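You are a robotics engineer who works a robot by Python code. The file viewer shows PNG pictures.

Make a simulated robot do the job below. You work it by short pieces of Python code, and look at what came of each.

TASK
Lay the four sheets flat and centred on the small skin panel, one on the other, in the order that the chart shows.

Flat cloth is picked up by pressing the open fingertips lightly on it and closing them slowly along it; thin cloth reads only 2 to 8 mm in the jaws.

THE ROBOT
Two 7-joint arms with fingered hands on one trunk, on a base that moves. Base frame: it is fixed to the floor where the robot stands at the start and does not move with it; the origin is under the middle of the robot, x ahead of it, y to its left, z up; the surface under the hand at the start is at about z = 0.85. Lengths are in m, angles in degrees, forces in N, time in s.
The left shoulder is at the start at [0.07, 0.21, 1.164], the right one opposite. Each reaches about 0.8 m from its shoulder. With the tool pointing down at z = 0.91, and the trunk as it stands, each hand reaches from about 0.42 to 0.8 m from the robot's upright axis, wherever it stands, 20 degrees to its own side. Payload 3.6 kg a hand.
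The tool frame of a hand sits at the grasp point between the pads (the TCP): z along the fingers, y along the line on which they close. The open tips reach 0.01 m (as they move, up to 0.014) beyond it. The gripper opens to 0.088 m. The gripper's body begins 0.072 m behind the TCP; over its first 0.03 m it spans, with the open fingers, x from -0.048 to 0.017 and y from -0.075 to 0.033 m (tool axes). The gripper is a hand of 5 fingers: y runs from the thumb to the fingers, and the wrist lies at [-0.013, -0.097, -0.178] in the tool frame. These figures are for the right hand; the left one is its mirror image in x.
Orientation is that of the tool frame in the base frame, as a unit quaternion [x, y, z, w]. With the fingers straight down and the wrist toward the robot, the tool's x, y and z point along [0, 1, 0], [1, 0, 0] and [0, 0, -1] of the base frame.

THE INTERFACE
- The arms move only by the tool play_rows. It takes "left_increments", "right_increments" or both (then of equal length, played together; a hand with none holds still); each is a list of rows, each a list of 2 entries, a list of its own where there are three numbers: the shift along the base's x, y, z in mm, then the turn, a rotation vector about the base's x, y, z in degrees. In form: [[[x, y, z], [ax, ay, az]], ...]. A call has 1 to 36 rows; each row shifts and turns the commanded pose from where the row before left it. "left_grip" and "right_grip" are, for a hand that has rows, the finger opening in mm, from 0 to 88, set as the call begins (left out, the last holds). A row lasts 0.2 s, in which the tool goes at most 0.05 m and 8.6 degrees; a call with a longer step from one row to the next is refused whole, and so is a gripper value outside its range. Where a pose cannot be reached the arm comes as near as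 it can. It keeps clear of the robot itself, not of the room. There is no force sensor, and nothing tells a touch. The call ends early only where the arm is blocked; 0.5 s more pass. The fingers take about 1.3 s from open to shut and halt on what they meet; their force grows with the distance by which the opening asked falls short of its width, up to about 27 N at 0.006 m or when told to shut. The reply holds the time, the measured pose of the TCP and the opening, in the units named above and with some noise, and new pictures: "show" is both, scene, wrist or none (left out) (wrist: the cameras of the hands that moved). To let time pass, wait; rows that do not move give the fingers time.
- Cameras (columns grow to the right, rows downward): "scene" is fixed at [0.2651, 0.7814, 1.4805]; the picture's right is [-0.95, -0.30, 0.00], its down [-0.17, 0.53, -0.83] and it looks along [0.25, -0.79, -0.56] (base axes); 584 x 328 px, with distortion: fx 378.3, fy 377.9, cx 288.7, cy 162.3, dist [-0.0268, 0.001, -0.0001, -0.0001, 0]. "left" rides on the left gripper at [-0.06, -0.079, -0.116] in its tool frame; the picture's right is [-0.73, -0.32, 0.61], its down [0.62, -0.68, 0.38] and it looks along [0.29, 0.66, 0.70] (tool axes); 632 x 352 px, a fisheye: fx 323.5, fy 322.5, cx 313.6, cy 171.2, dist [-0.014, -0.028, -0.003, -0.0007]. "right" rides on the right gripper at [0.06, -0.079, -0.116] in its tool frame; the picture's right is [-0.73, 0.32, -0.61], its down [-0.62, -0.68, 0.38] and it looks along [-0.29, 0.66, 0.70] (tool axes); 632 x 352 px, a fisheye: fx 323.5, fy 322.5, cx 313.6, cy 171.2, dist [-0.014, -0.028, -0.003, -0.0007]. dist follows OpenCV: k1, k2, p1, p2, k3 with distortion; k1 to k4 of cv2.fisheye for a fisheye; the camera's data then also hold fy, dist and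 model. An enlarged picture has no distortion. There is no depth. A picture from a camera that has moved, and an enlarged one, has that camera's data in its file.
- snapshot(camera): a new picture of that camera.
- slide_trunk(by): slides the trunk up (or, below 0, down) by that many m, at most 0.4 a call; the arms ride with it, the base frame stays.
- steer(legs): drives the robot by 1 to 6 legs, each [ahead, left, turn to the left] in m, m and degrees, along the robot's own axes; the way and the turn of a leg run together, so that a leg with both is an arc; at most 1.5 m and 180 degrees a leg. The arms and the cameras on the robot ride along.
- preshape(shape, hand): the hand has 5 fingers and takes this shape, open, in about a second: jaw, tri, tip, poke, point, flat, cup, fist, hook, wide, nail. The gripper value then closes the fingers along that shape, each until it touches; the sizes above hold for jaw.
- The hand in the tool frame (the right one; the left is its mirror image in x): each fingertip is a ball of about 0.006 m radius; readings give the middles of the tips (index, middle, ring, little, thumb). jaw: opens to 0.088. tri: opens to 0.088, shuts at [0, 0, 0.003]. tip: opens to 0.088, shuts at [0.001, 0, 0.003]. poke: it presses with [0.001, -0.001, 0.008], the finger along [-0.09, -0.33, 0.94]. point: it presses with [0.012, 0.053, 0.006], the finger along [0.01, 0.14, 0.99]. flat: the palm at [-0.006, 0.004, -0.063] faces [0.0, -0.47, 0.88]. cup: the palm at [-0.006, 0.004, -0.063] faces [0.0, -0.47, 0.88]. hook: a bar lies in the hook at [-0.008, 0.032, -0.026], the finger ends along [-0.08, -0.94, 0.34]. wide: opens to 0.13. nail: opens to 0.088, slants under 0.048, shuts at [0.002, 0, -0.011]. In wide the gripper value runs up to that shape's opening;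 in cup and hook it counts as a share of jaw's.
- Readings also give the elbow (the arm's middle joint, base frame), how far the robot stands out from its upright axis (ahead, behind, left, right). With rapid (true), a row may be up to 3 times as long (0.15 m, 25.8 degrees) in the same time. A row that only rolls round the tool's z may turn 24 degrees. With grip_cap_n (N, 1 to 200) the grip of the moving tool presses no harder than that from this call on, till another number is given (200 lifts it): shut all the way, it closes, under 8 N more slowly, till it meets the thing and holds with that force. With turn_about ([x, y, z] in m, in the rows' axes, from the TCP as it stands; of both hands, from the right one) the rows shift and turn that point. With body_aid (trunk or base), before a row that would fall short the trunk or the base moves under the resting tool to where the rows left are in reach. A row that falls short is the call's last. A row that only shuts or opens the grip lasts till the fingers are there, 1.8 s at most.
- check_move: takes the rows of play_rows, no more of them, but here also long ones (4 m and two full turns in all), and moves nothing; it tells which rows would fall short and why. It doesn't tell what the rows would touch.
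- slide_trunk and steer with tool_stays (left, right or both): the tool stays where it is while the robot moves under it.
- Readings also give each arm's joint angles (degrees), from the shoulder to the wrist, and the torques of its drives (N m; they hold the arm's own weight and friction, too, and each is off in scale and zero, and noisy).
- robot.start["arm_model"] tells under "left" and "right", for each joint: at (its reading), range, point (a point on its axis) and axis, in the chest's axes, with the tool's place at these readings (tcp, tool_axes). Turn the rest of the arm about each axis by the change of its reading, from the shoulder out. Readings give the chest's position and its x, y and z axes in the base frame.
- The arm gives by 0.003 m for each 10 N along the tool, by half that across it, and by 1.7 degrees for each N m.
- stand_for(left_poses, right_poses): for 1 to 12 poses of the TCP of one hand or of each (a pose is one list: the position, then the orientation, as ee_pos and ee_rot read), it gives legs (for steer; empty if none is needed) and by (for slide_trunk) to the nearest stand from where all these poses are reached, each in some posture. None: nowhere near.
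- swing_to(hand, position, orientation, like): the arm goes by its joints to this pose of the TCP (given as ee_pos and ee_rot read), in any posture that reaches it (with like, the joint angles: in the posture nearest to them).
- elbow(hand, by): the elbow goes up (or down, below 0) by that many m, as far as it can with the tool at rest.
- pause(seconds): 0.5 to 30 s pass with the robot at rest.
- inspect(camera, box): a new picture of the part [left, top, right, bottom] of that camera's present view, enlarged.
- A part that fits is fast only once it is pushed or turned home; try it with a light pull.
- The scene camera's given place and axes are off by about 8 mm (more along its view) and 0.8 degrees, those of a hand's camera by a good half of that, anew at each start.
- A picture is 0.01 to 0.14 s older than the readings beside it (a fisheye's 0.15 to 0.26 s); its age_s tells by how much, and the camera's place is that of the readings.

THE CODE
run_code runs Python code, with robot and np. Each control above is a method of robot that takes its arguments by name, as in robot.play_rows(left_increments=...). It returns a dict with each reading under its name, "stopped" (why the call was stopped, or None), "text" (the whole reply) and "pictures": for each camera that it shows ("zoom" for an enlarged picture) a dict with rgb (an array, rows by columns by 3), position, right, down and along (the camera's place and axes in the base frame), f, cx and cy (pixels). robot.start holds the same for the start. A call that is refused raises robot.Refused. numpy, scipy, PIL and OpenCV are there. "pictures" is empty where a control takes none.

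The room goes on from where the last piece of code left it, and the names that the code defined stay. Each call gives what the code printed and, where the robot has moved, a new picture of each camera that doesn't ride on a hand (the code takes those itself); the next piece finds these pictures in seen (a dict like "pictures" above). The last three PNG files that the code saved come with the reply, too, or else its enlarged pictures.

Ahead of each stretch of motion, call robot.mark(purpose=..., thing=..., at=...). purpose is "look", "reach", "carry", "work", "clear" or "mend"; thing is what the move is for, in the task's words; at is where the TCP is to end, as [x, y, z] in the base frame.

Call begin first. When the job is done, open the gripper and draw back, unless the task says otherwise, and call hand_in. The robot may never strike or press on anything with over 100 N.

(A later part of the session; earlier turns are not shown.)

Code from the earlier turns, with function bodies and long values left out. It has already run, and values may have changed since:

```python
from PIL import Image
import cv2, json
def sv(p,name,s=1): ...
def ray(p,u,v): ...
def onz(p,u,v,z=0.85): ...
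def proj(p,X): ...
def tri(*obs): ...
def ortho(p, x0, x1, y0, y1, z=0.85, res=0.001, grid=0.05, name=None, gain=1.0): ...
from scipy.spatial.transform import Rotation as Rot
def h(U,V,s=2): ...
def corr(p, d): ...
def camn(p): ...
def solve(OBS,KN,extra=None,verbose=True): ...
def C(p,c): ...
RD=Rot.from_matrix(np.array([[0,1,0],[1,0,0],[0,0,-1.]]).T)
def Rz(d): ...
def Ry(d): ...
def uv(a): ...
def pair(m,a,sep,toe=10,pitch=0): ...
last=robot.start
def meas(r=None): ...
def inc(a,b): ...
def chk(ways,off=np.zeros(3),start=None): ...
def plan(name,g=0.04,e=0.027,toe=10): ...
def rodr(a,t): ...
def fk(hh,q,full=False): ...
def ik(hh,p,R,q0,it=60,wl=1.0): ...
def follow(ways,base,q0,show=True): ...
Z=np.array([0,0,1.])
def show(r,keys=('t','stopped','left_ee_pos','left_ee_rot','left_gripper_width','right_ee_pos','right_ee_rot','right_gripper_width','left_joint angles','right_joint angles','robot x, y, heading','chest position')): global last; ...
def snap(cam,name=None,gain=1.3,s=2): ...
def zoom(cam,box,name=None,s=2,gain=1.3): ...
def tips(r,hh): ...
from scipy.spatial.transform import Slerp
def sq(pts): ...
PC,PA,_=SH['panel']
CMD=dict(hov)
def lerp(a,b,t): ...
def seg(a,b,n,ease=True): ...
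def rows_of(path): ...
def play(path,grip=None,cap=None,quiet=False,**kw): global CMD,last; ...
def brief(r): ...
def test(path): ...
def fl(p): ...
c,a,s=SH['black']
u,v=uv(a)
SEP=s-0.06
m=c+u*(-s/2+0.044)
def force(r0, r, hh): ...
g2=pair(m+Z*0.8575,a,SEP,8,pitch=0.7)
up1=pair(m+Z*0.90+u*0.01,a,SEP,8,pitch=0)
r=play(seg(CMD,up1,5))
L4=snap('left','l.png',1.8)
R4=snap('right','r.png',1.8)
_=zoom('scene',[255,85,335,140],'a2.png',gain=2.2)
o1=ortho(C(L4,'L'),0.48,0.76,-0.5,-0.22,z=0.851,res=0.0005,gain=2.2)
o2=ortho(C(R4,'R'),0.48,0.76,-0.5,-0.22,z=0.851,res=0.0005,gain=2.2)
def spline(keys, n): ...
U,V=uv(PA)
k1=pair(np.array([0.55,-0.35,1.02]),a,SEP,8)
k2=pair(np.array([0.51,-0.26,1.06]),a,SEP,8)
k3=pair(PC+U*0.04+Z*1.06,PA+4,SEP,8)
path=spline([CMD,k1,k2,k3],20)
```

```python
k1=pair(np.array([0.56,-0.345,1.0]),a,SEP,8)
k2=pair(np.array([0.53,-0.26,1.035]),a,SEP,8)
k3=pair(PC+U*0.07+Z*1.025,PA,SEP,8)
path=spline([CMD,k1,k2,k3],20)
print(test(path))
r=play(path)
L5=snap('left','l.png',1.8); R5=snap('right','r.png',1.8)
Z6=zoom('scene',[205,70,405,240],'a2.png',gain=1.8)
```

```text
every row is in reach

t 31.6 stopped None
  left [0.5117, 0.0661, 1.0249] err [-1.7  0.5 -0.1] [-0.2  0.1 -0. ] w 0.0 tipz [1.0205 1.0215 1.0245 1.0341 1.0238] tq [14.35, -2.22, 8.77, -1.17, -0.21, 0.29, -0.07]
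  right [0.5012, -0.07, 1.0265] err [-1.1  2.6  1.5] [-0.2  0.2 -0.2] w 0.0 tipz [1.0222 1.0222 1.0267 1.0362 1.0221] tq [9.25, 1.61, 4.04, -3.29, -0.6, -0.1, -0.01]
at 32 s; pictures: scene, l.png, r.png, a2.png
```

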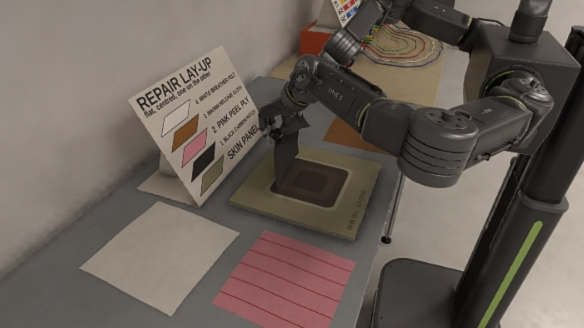

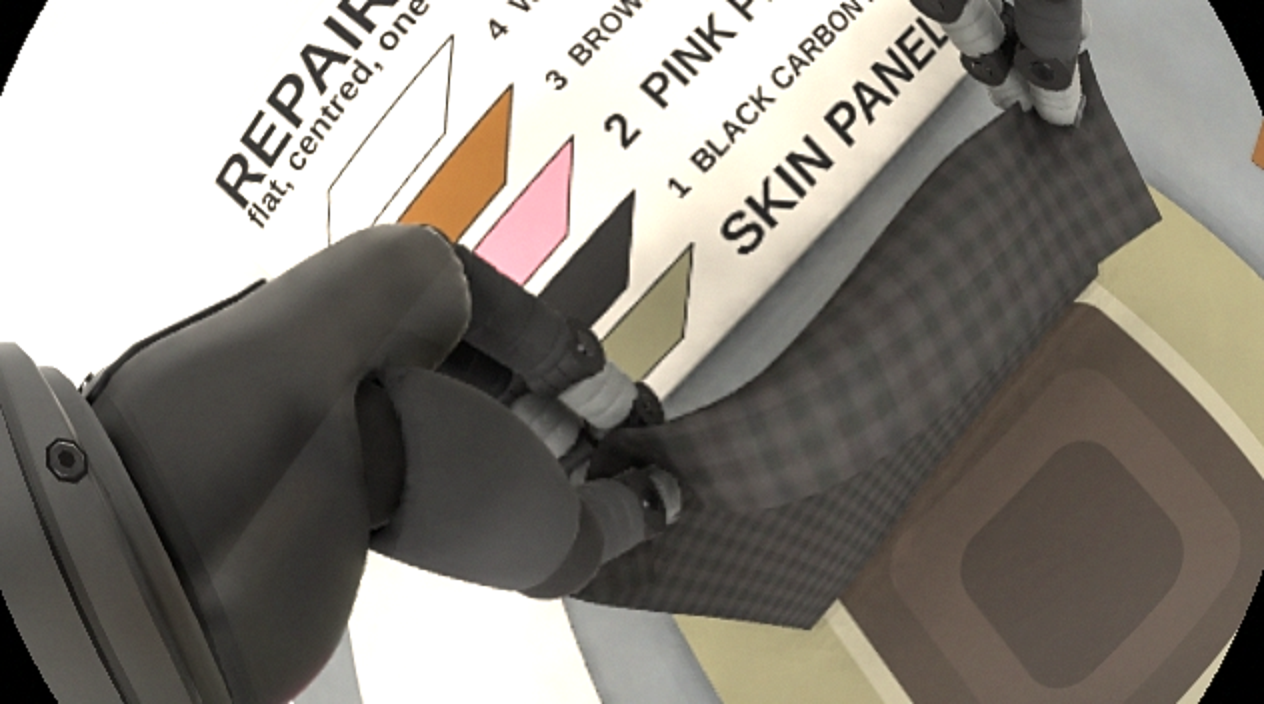

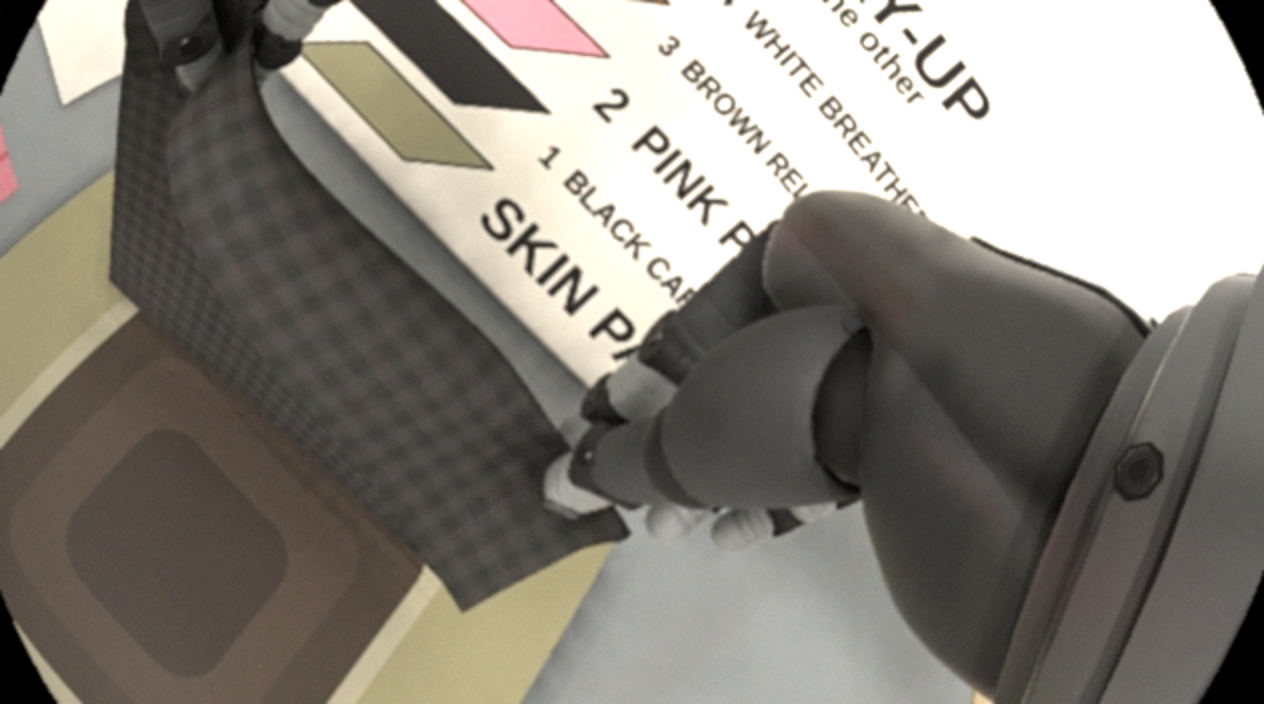

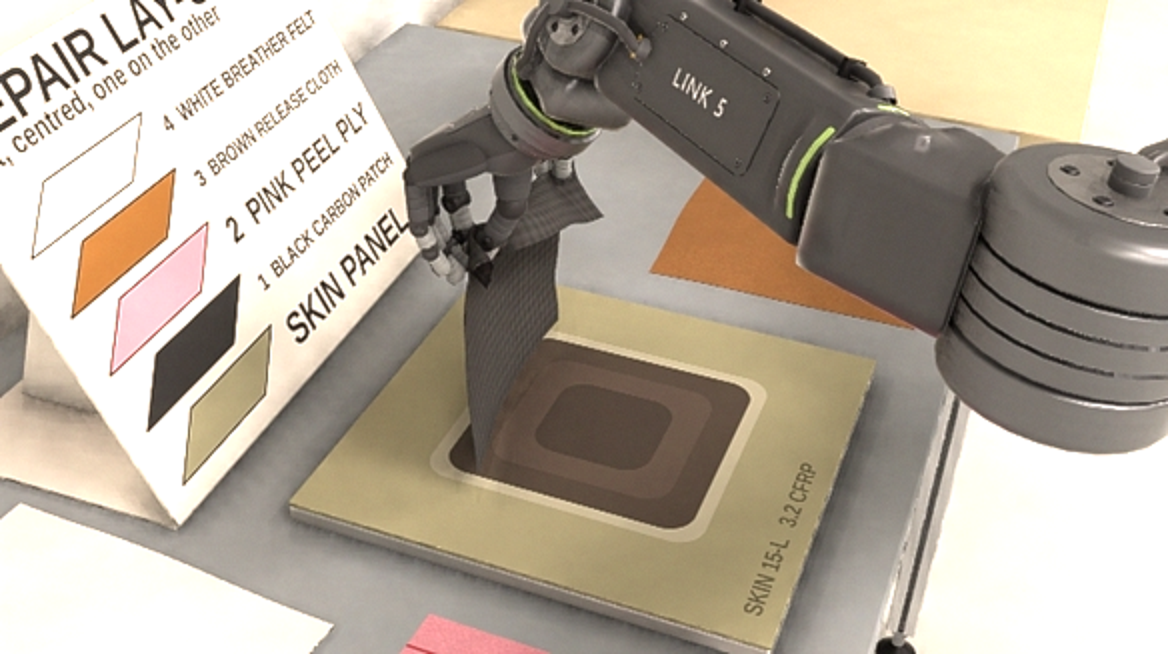

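```python
def pf(X): 
    d=np.array(X)-PC; return np.array([d@U,d@V,X[2]]).round(4)
bl=tri((C(L5,'L'),*h(810,630)),(C(R5,'R'),*h(110,279)),(C(Z6,'S'),*h(478,475)))
br=tri((C(L5,'L'),*h(1099,273)),(C(Z6,'S'),*h(557,319)))
print(pf(bl[0]),bl[1],pf(br[0]),br[1])
print({hh:pf(last[hh+'_ee_pos']) for hh in CMD})
```

```text
[0.0531 0.1009 0.8819] [0.0021, 0.0018, 0.0012] [ 0.0744 -0.0958  0.8789] [0.0013, 0.0013]
{'left': array([0.0682, 0.0697, 1.0249]), 'right': array([ 0.0686, -0.0668,  1.0265])}
at 32 s; pictures: none, as the robot has not moved
```

```python
def pp(uu,zz,vv=0,yaw=0,sep=None,toe=8,pitch=0): return pair(PC+U*uu+V*vv+Z*zz,PA+yaw,sep or SEP,toe,pitch)
v0=-0.002
path=seg(CMD,pp(0.117,1.019,v0),4)
keys=[path[-1],pp(0.095,1.002,v0),pp(0.05,0.978,v0),pp(0.0,0.945,v0),pp(-0.038,0.908,v0)]
path+=spline(keys,14)
print(test(path))
r=play(path)
L5=snap('left','l.png',1.8); R5=snap('right','r.png',1.8)
Z6=zoom('scene',[225,120,395,240],'a2.png',gain=1.8)
```

```text
every row is in reach

t 36.7 stopped None
  left [0.4055, 0.0713, 0.908] err [-0.1 -0.9  0. ] [-0.2  0.1 -0. ] w 0.0 tipz [0.9036 0.9046 0.9076 0.9172 0.9069] tq [10.03, -0.14, 7.57, 0.82, -0.4, 0.16, -0.03]
  right [0.3932, -0.0663, 0.9086] err [-1.3 -0.3  0.6] [-0.1  0.1 -0.2] w 0.0 tipz [0.9043 0.9043 0.9087 0.9182 0.9042] tq [8.77, 1.06, 4.15, -0.6, -0.69, 0.33, 0.02]
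at 37 s; pictures: scene, l.png, r.png, a2.png
```

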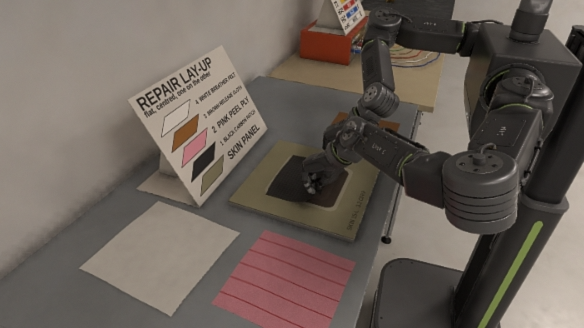

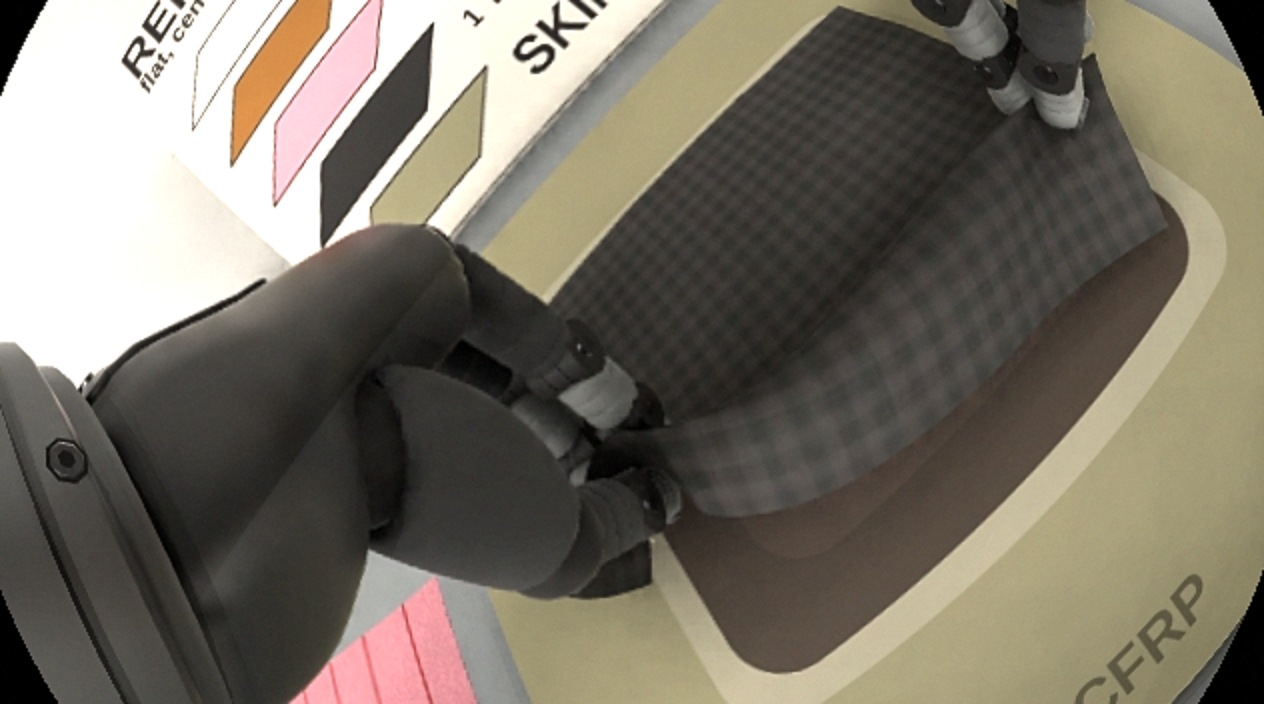

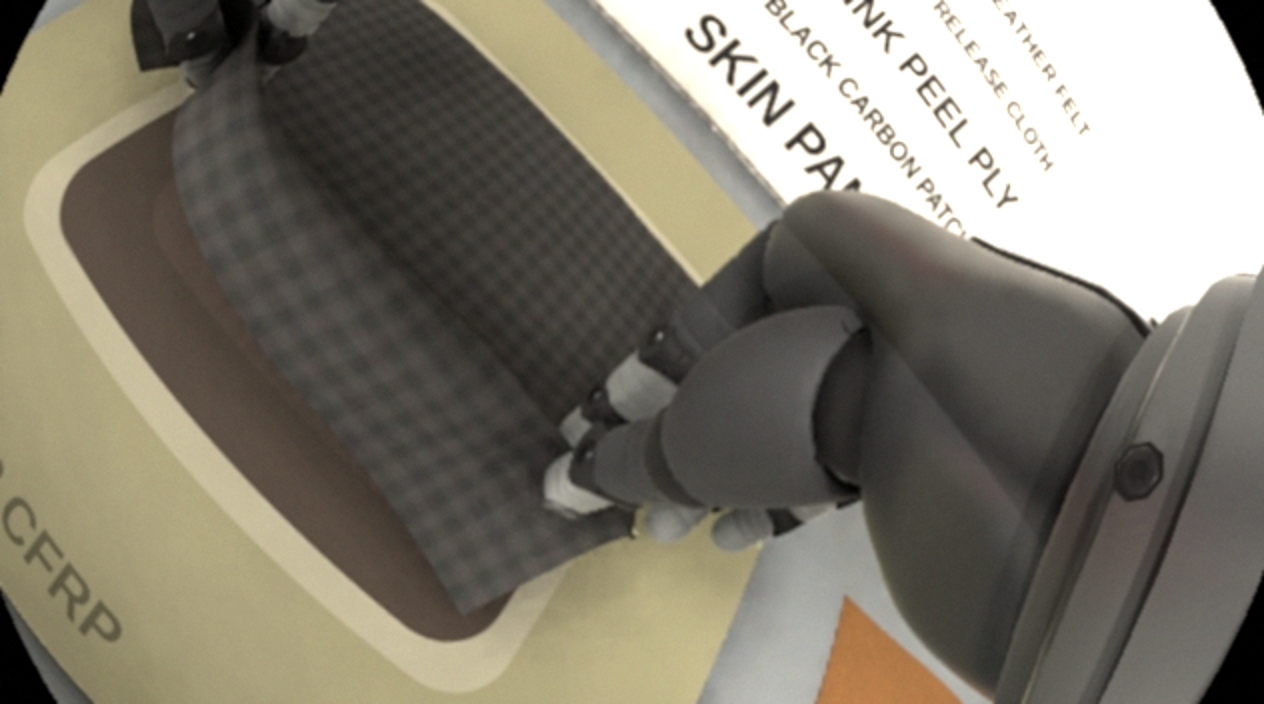

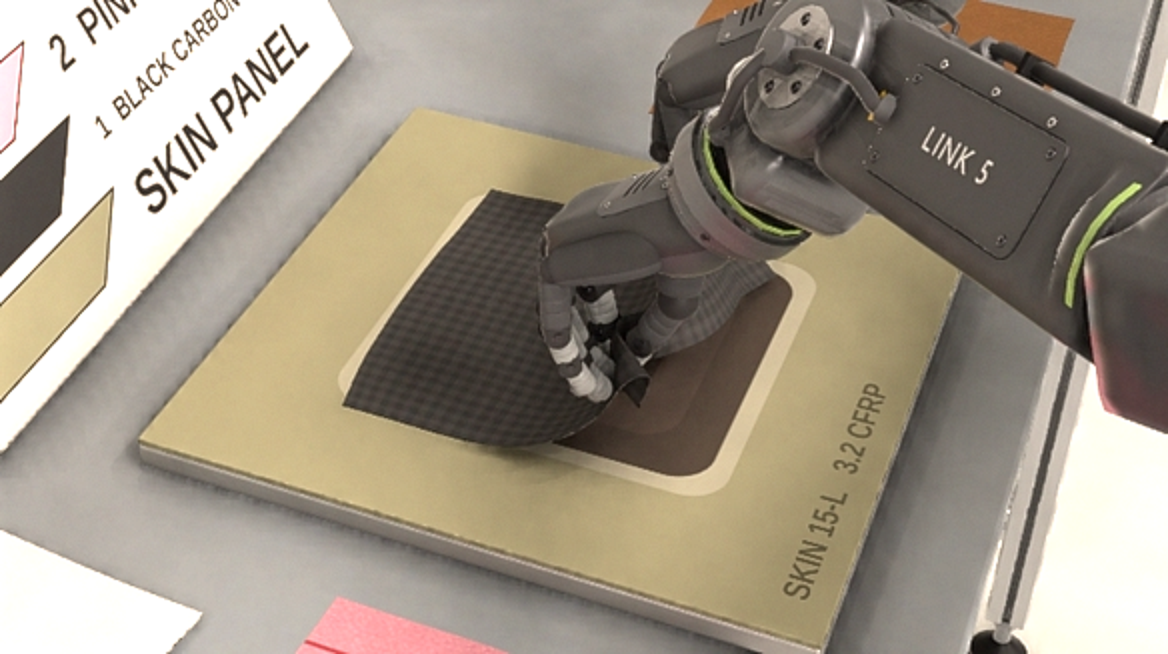

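```python
print(pf(onz(C(Z6,'S'),*h(342,405),z=0.867)),pf(onz(C(Z6,'S'),*h(491,190),z=0.867)),pf(onz(C(L5,'L'),*h(838,6),z=0.867)))
print('panel',[pf(onz(C(Z6,'S'),*h(*q),z=0.8652)) for q in((138,439),(419,108),(822,648))])
def portho(p,cn,z=0.867,half=0.18,res=0.0005,gain=1.6,sizes=(0.2,)):
    p=C(p,cn); n=int(2*half/res); t=half-(np.arange(n))*res
    UU,VV=np.meshgrid(t,t,indexing='ij'); X=PC+UU.reshape(-1,1)*U+VV.reshape(-1,1)*V+Z*z
    w=proj(p,X).astype(np.float32)
    im=cv2.remap(p['rgb'],w[:,0].reshape(n,n),w[:,1].reshape(n,n),cv2.INTER_CUBIC)
    im=np.clip(im.astype(float)*gain,0,255).astype(np.uint8).copy()
    for s_ in tuple(sizes)+(0.319,):
        a_=int(round((half-s_/2)/res)); b_=int(round((half+s_/2)/res)); cv2.rectangle(im,(a_,a_),(b_,b_),(0,255,255),1)
    return im
Image.fromarray(np.hstack([portho(L5,'L'),portho(R5,'R')])).save('o.png')
```

```text
[0.0848 0.1006 0.867 ] [ 0.0885 -0.0961  0.867 ] [ 0.0898 -0.0949  0.867 ]
panel [array([0.1605, 0.1584, 0.8652]), array([ 0.1589, -0.1605,  0.8652]), array([-0.1599,  0.1596,  0.8652])]
at 37 s; pictures: o.png
```

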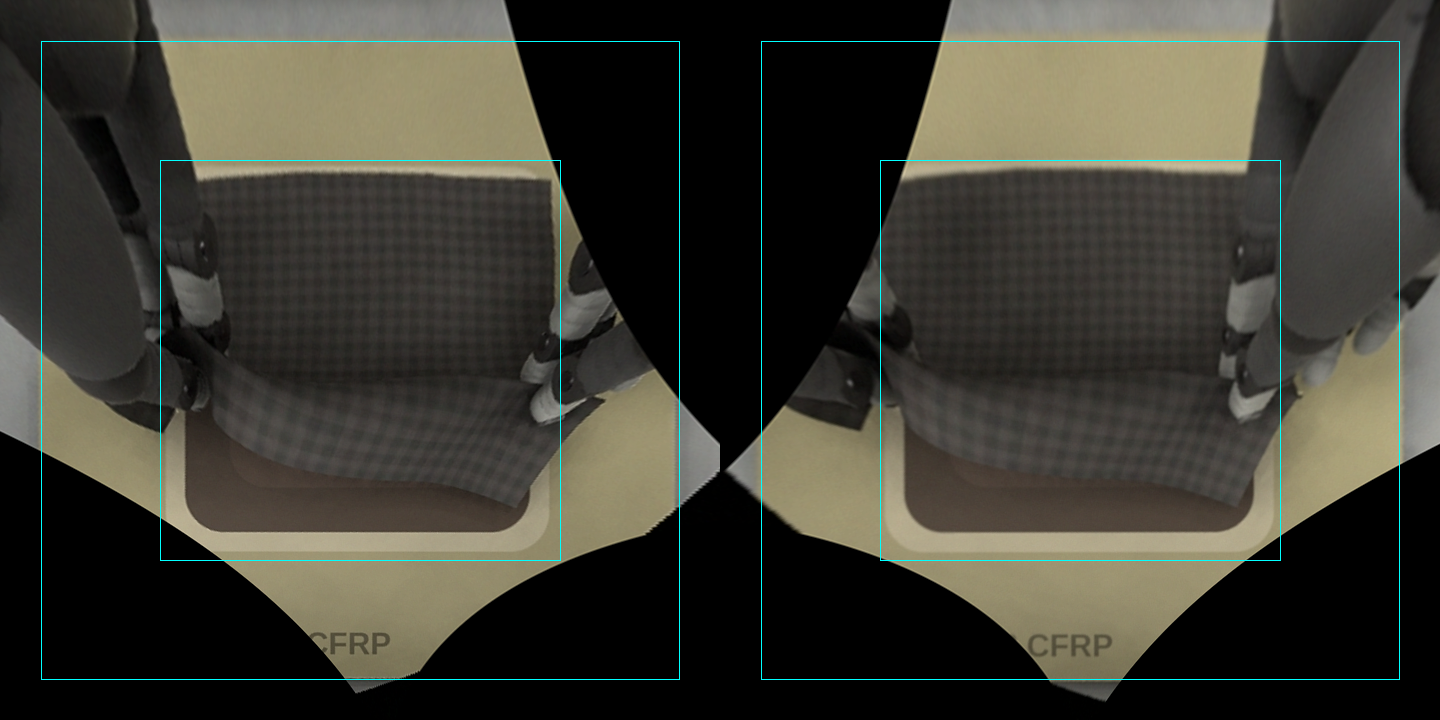

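```python
r=play(seg(CMD,pp(-0.035,0.880,-0.004),5))
L5=snap('left'); R5=snap('right')
Z6=zoom('scene',[245,135,375,225],'a2.png',gain=1.8)
Image.fromarray(np.hstack([portho(L5,'L'),portho(R5,'R')])).save('o.png')
```

```text
t 38.3 stopped None
  left [0.4071, 0.0707, 0.8794] err [-1.3  0.7 -0.6] [-0.2  0.1 -0. ] w 0.0 tipz [0.875  0.876  0.879  0.8886 0.8783] tq [10.09, 0.77, 7.05, 0.12, -0.48, -0.05, -0.1]
  right [0.3965, -0.0682, 0.8801] err [-0.9 -0.   0.1] [-0.1  0.1 -0.2] w 0.0 tipz [0.8758 0.8758 0.8802 0.8897 0.8757] tq [8.21, -0.06, 3.59, -0.75, -0.57, 0.41, -0.04]
at 38 s; pictures: scene, a2.png, o.png
```

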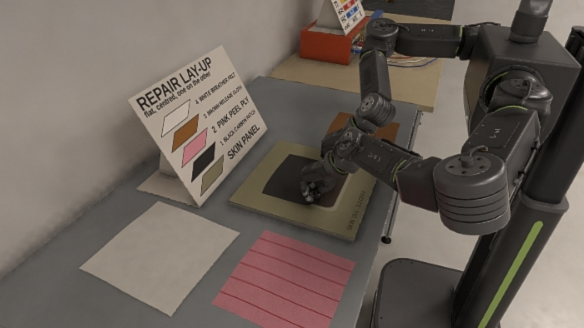

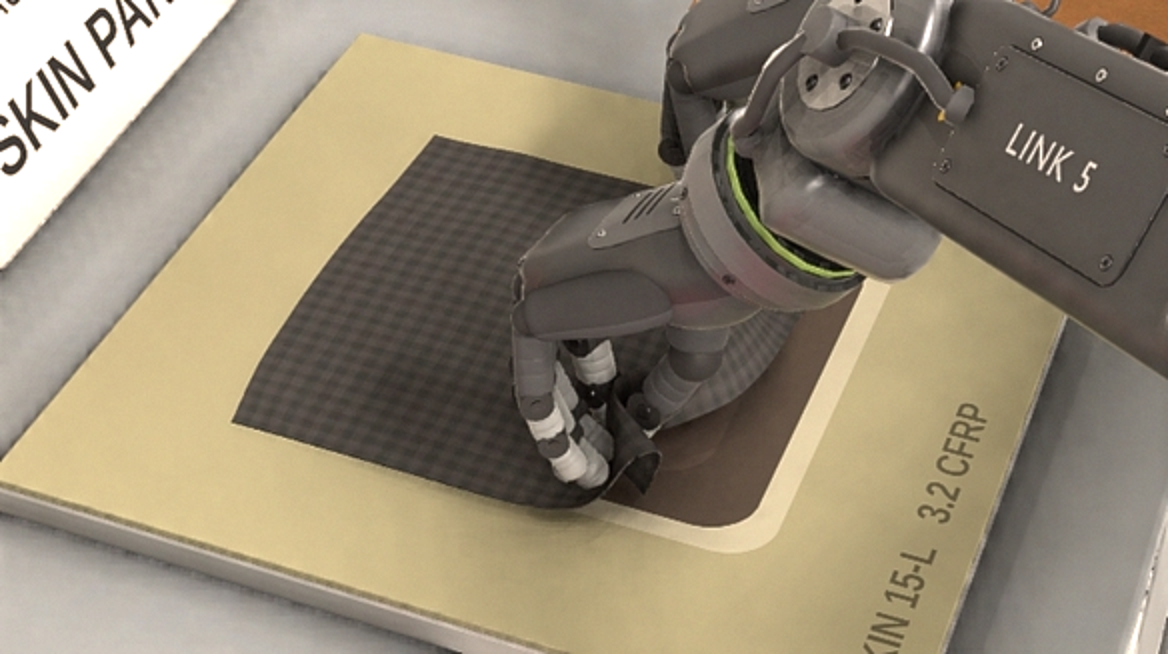

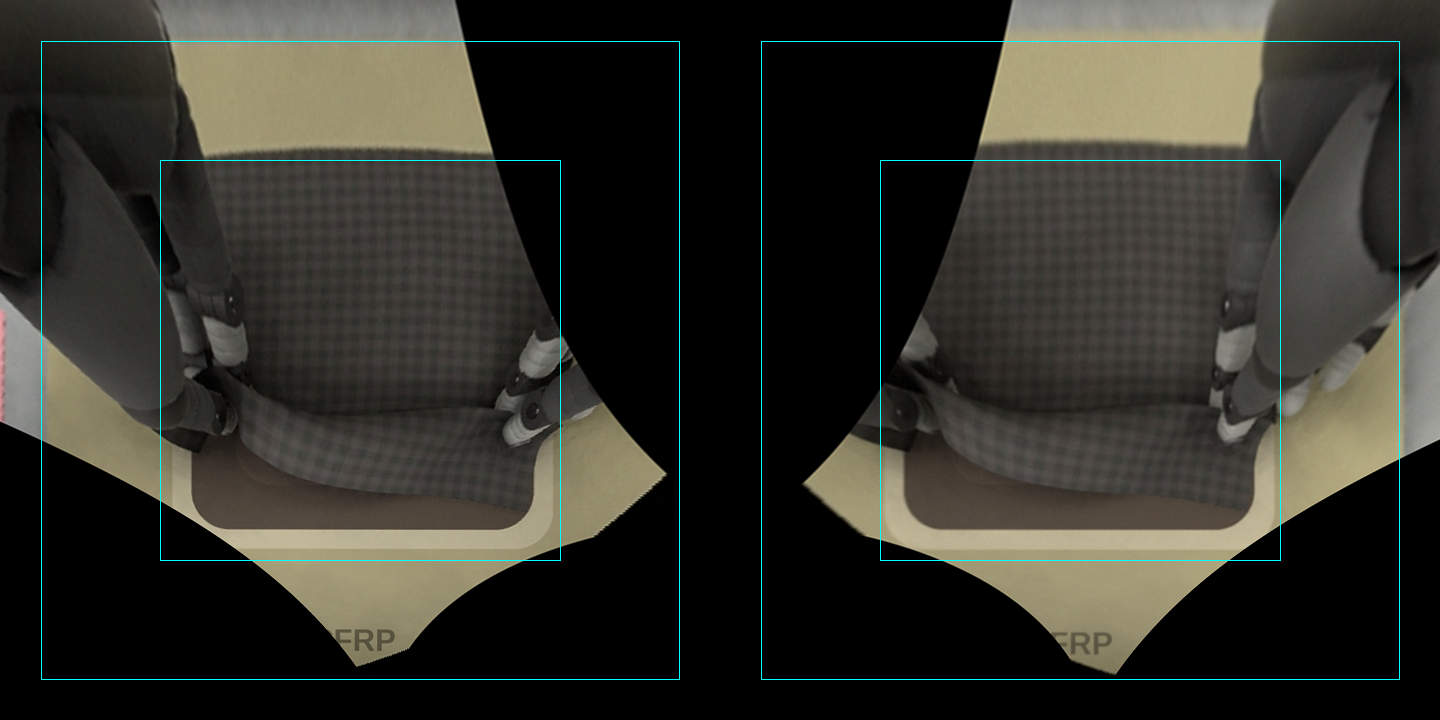

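```python
robot.mark(purpose='clear',thing='black carbon patch',at=fl(pp(-0.06,0.92,-0.004)['right'][0]))
path=seg(CMD,pp(-0.055,0.882,-0.004),4,ease=False)
path+=seg(path[-1],pp(-0.06,0.92,-0.004),3)
r=play(path,grip=56)
L5=snap('left'); R5=snap('right')
Z6=zoom('scene',[245,135,375,225],'a2.png',gain=1.8)
Image.fromarray(np.hstack([portho(L5,'L'),portho(R5,'R')])).save('o.png')
```

```text
t 40.2 stopped None
  left [0.3817, 0.0734, 0.92] err [-1.8  1.4  0. ] [-0.2  0.1 -0. ] w 0.0564 tipz [0.9169 0.917  0.9206 0.9295 0.9164] tq [9.18, -0.85, 7.45, 0.62, -0.26, 0.14, -0.03]
  right [0.3706, -0.0662, 0.9206] err [-1.8 -0.   0.6] [-0.3  0.2 -0.2] w 0.0556 tipz [0.9165 0.9176 0.9202 0.9301 0.9186] tq [8.34, 0.76, 4.27, -1.46, -0.66, 0.2, -0.01]
at 40 s; pictures: scene, a2.png, o.png
```

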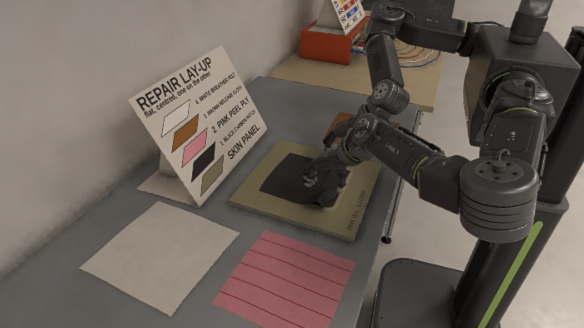

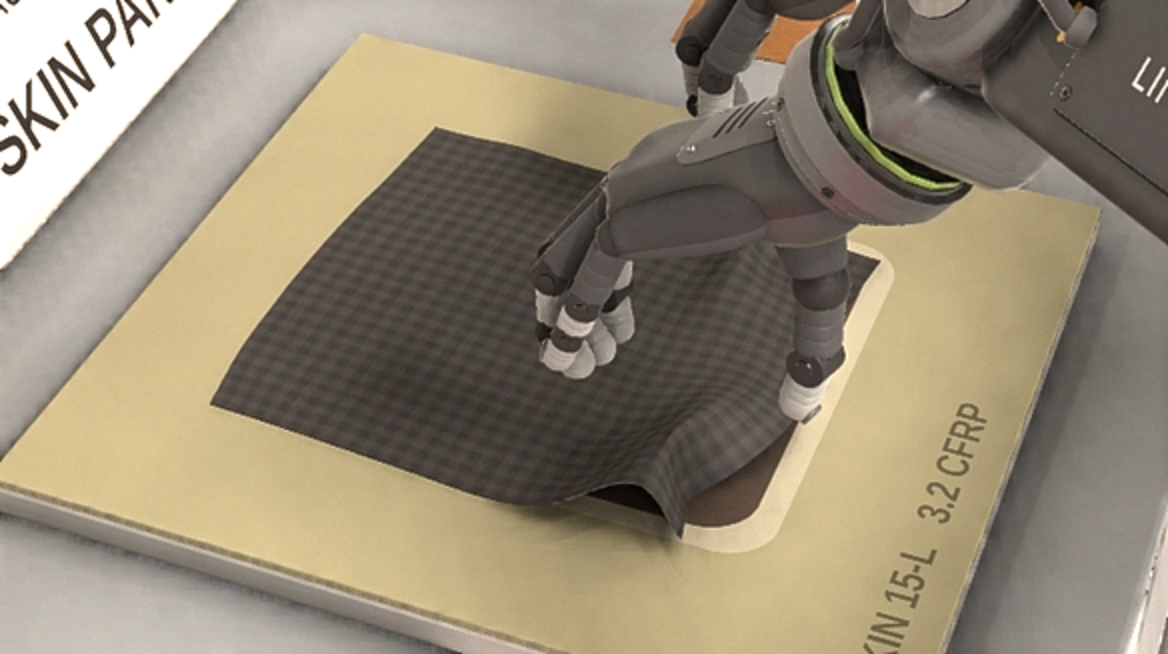

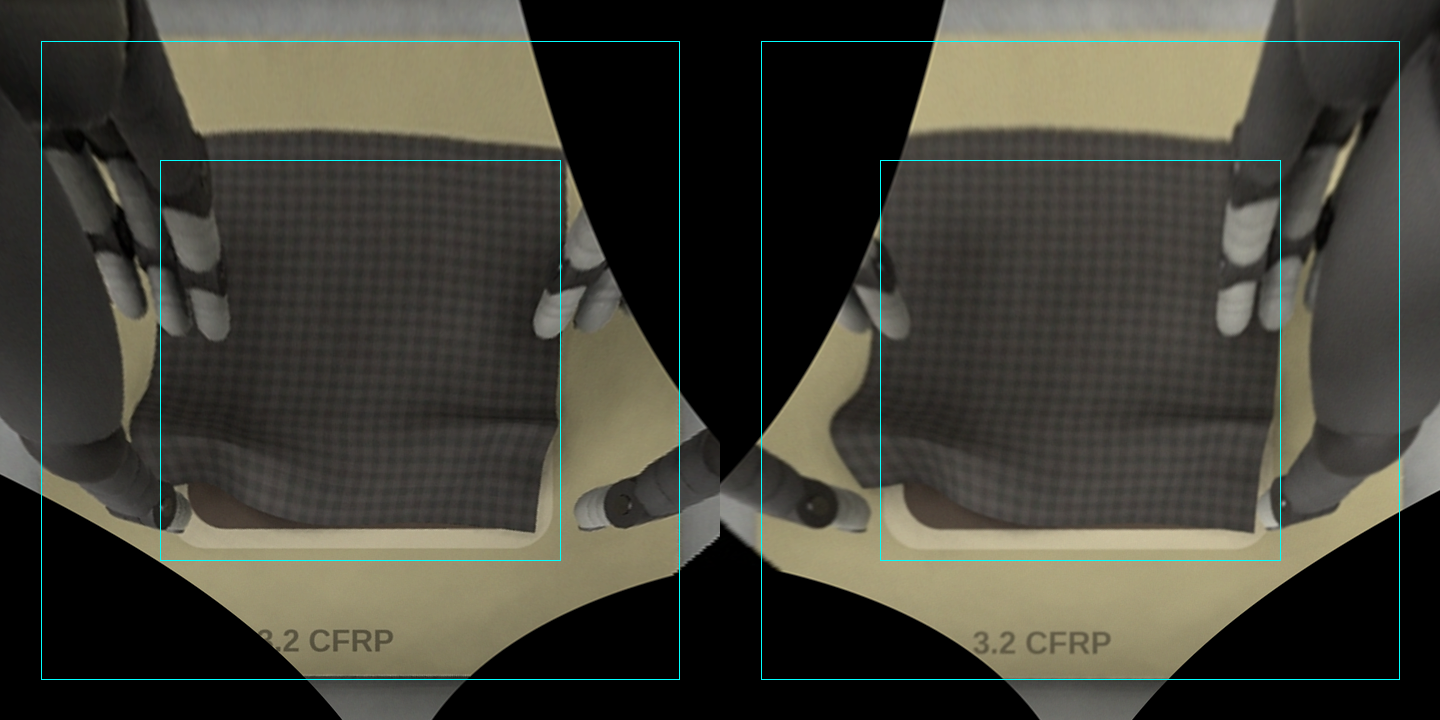

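```python
Z7=zoom('scene',[295,170,355,215],'a1.png',gain=2.2)
L6=snap('left','l.png',2); R6=snap('right','r.png',2)
print(pf(onz(C(Z6,'S'),*h(210,404),z=0.867)),pf(onz(C(Z6,'S'),*h(437,127),z=0.867)),pf(onz(C(Z6,'S'),*h(683,539),z=0.867)),pf(onz(C(Z6,'S'),*h(880,262),z=0.867)))
```

```text
[0.1076 0.0942 0.867 ] [ 0.1017 -0.1039  0.867 ] [-0.0681  0.0943  0.867 ] [-0.0884 -0.0868  0.867 ]
at 40 s; pictures: a1.png, l.png, r.png
```

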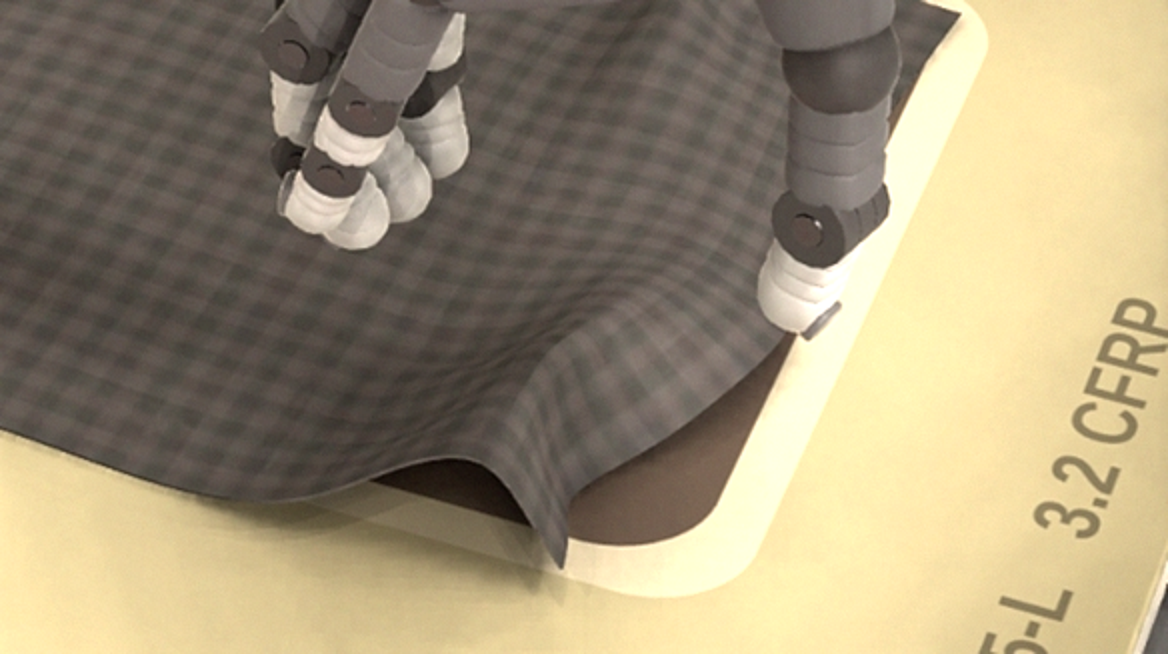

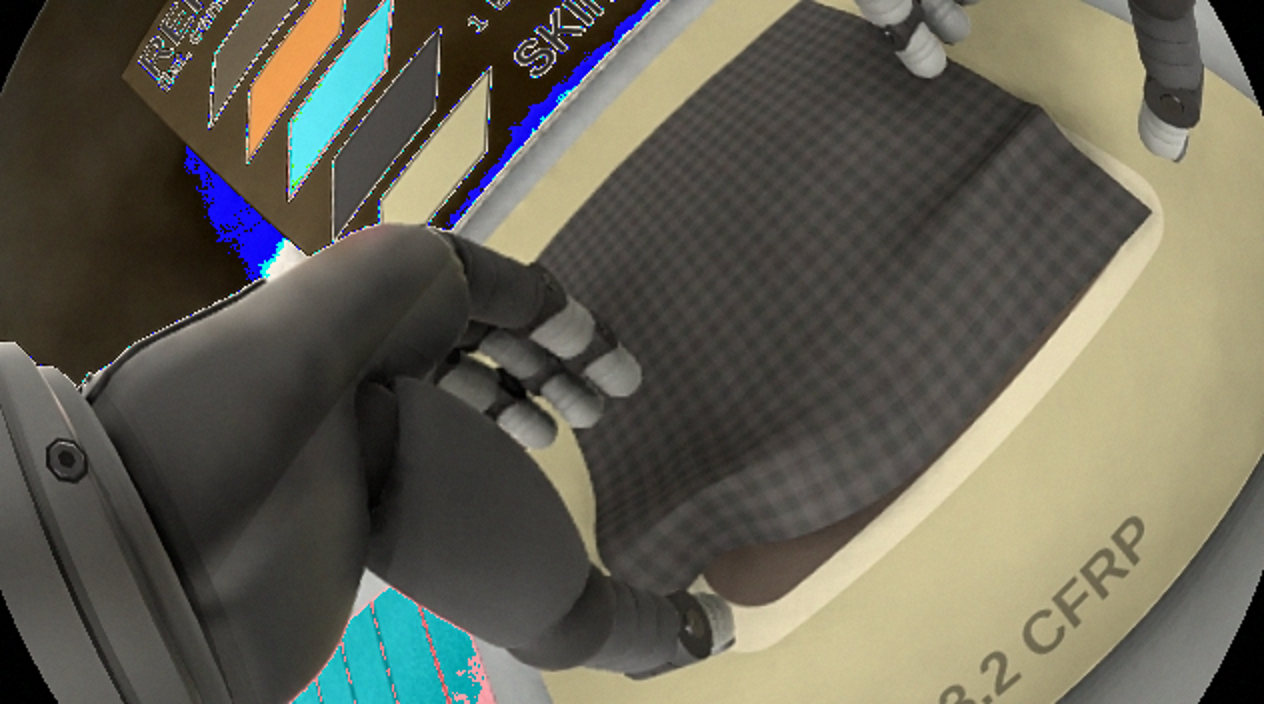

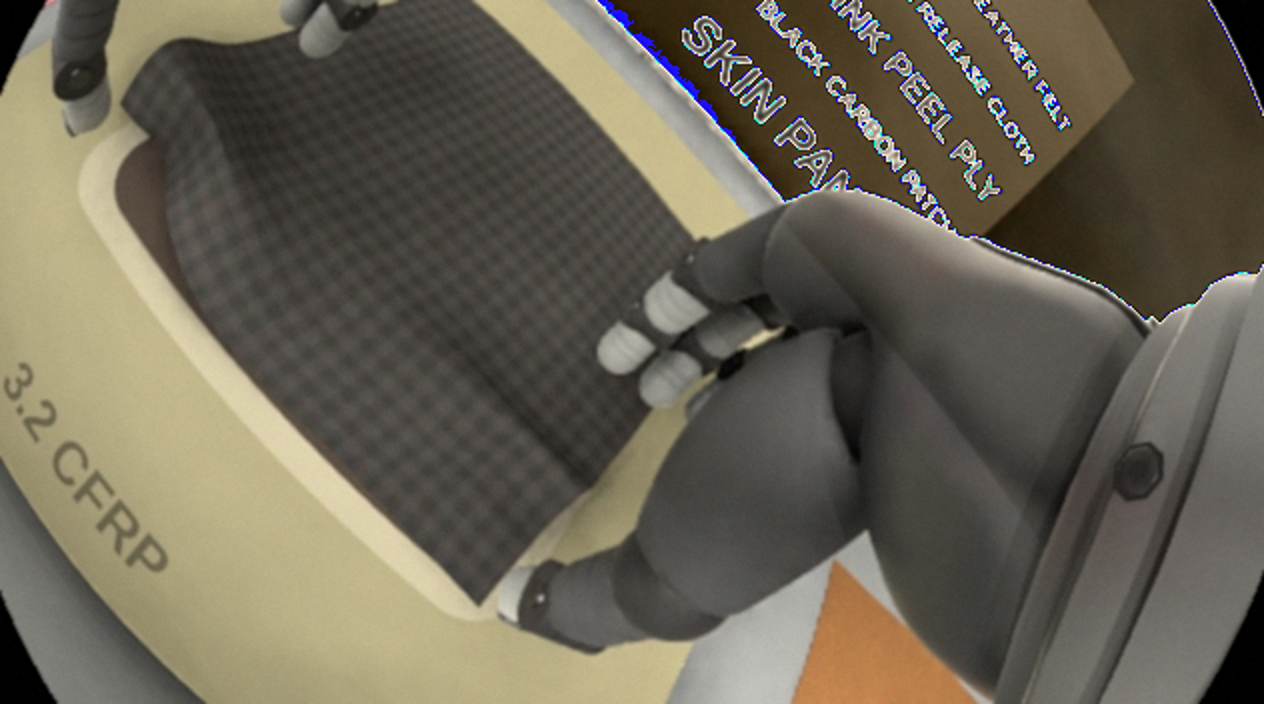

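```python
r=robot.pause(seconds=2); last=r
Z8=zoom('scene',[295,170,355,215],'a1.png',gain=2.2)
L6=snap('left'); R6=snap('right')
Image.fromarray(np.hstack([portho(L6,'L'),portho(R6,'R')])).save('o.png')
```

```text
at 42 s; pictures: scene, a1.png, o.png
```

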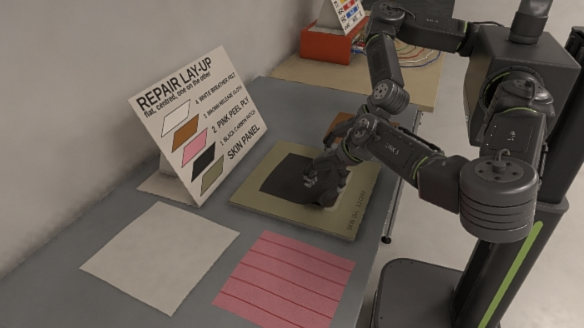

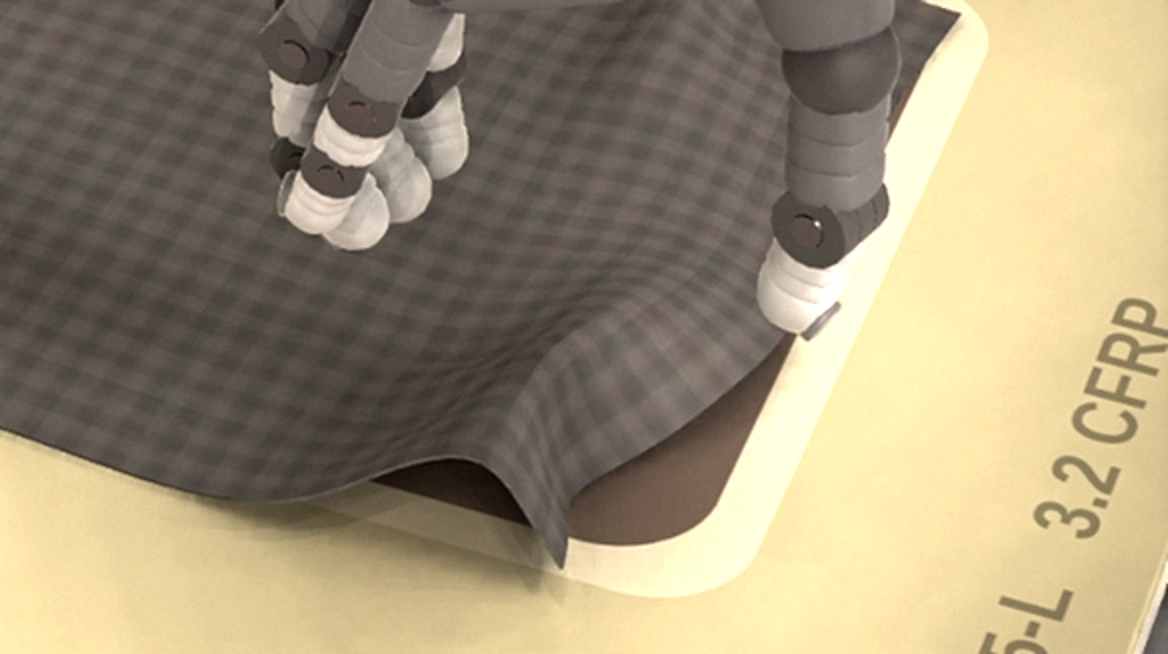

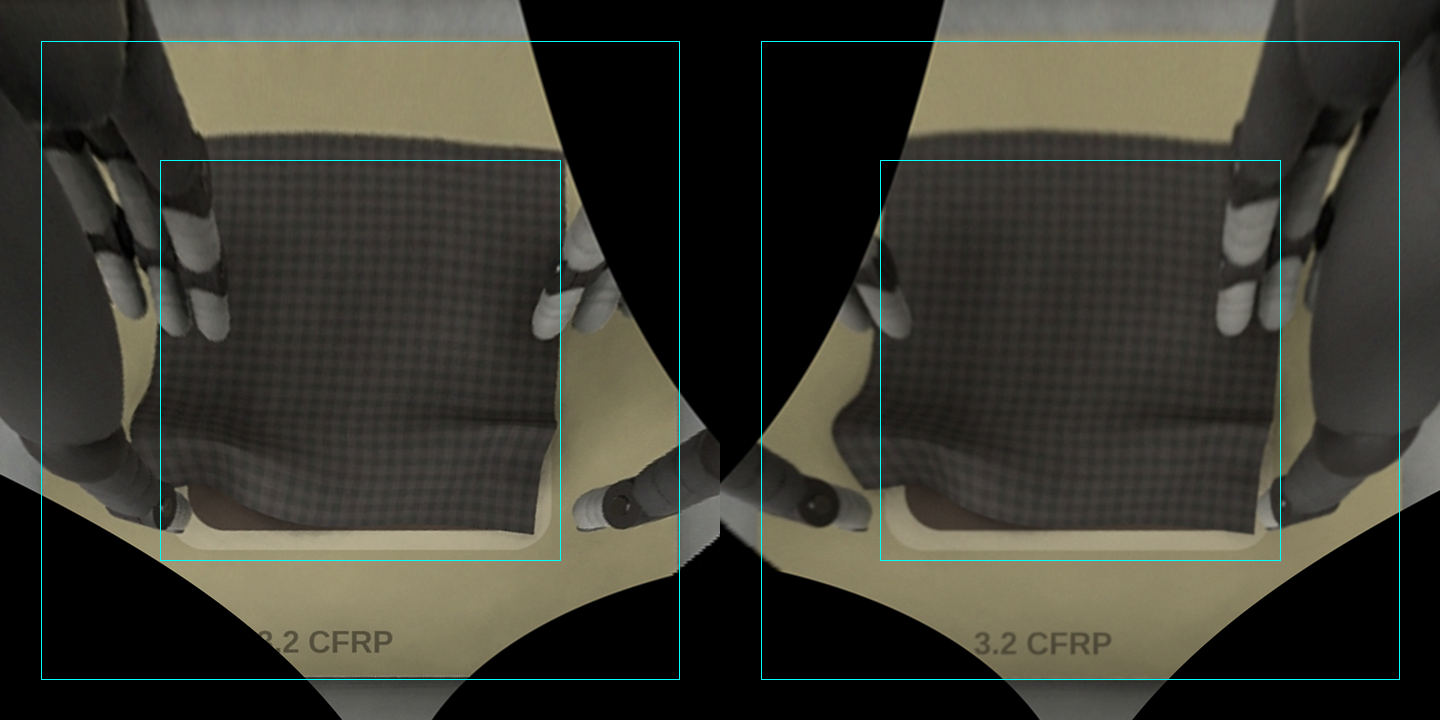

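```python
def thumb(hh,uu,vv,zz,pitch=-6,toe=8,w=0.056,yaw=0):
    R=Rz(PA+yaw)*Ry(pitch)*Rz(-toe if hh=='left' else toe)*RD
    return (PC+U*uu+V*vv+Z*zz-R.apply([0,-(w/2+0.0065),0.002]),R)
def TT(l,r_): return {'left':thumb('left',*l),'right':thumb('right',*r_)}
robot.mark(purpose='work',thing='black carbon patch',at=fl(thumb('right',-0.087,-0.072,0.8725)[0]))
keys=[CMD,TT((-0.064,0.072,0.897),(-0.076,-0.068,0.892)),TT((-0.054,0.072,0.885),(-0.075,-0.068,0.882)),TT((-0.049,0.072,0.8725),(-0.075,-0.068,0.8725))]
path=spline(keys,8)
r0=last
r=play(path)
print([force(r0,r,hh) for hh in('left','right')])
Z8=zoom('scene',[285,165,355,215],'a1.png',gain=2.2)
L6=snap('left'); R6=snap('right')
Image.fromarray(np.hstack([portho(L6,'L'),portho(R6,'R')])).save('o.png')
```

```text
t 44.2 stopped None
  left [0.4267, 0.0706, 0.8806] err [-1.6  0.3  2.5] [-0.1  0.1  0.1] w 0.056 tipz [0.8809 0.8813 0.885  0.8944 0.8747] tq [9.72, 1.04, 6.39, 1.12, -0.13, 0.07, -0.06]
  right [0.3917, -0.0572, 0.8805] err [-0.3  0.4  2.4] [ 0.1  0.2 -0.2] w 0.0556 tipz [0.88   0.8812 0.8838 0.894  0.8749] tq [7.68, 0.87, 3.58, -0.44, -0.31, 0.18, -0.06]
[array([ 4.1, -3.3, -3. ]), array([2.1, 1.5, 0.2])]
at 44 s; pictures: scene, a1.png, o.png
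```

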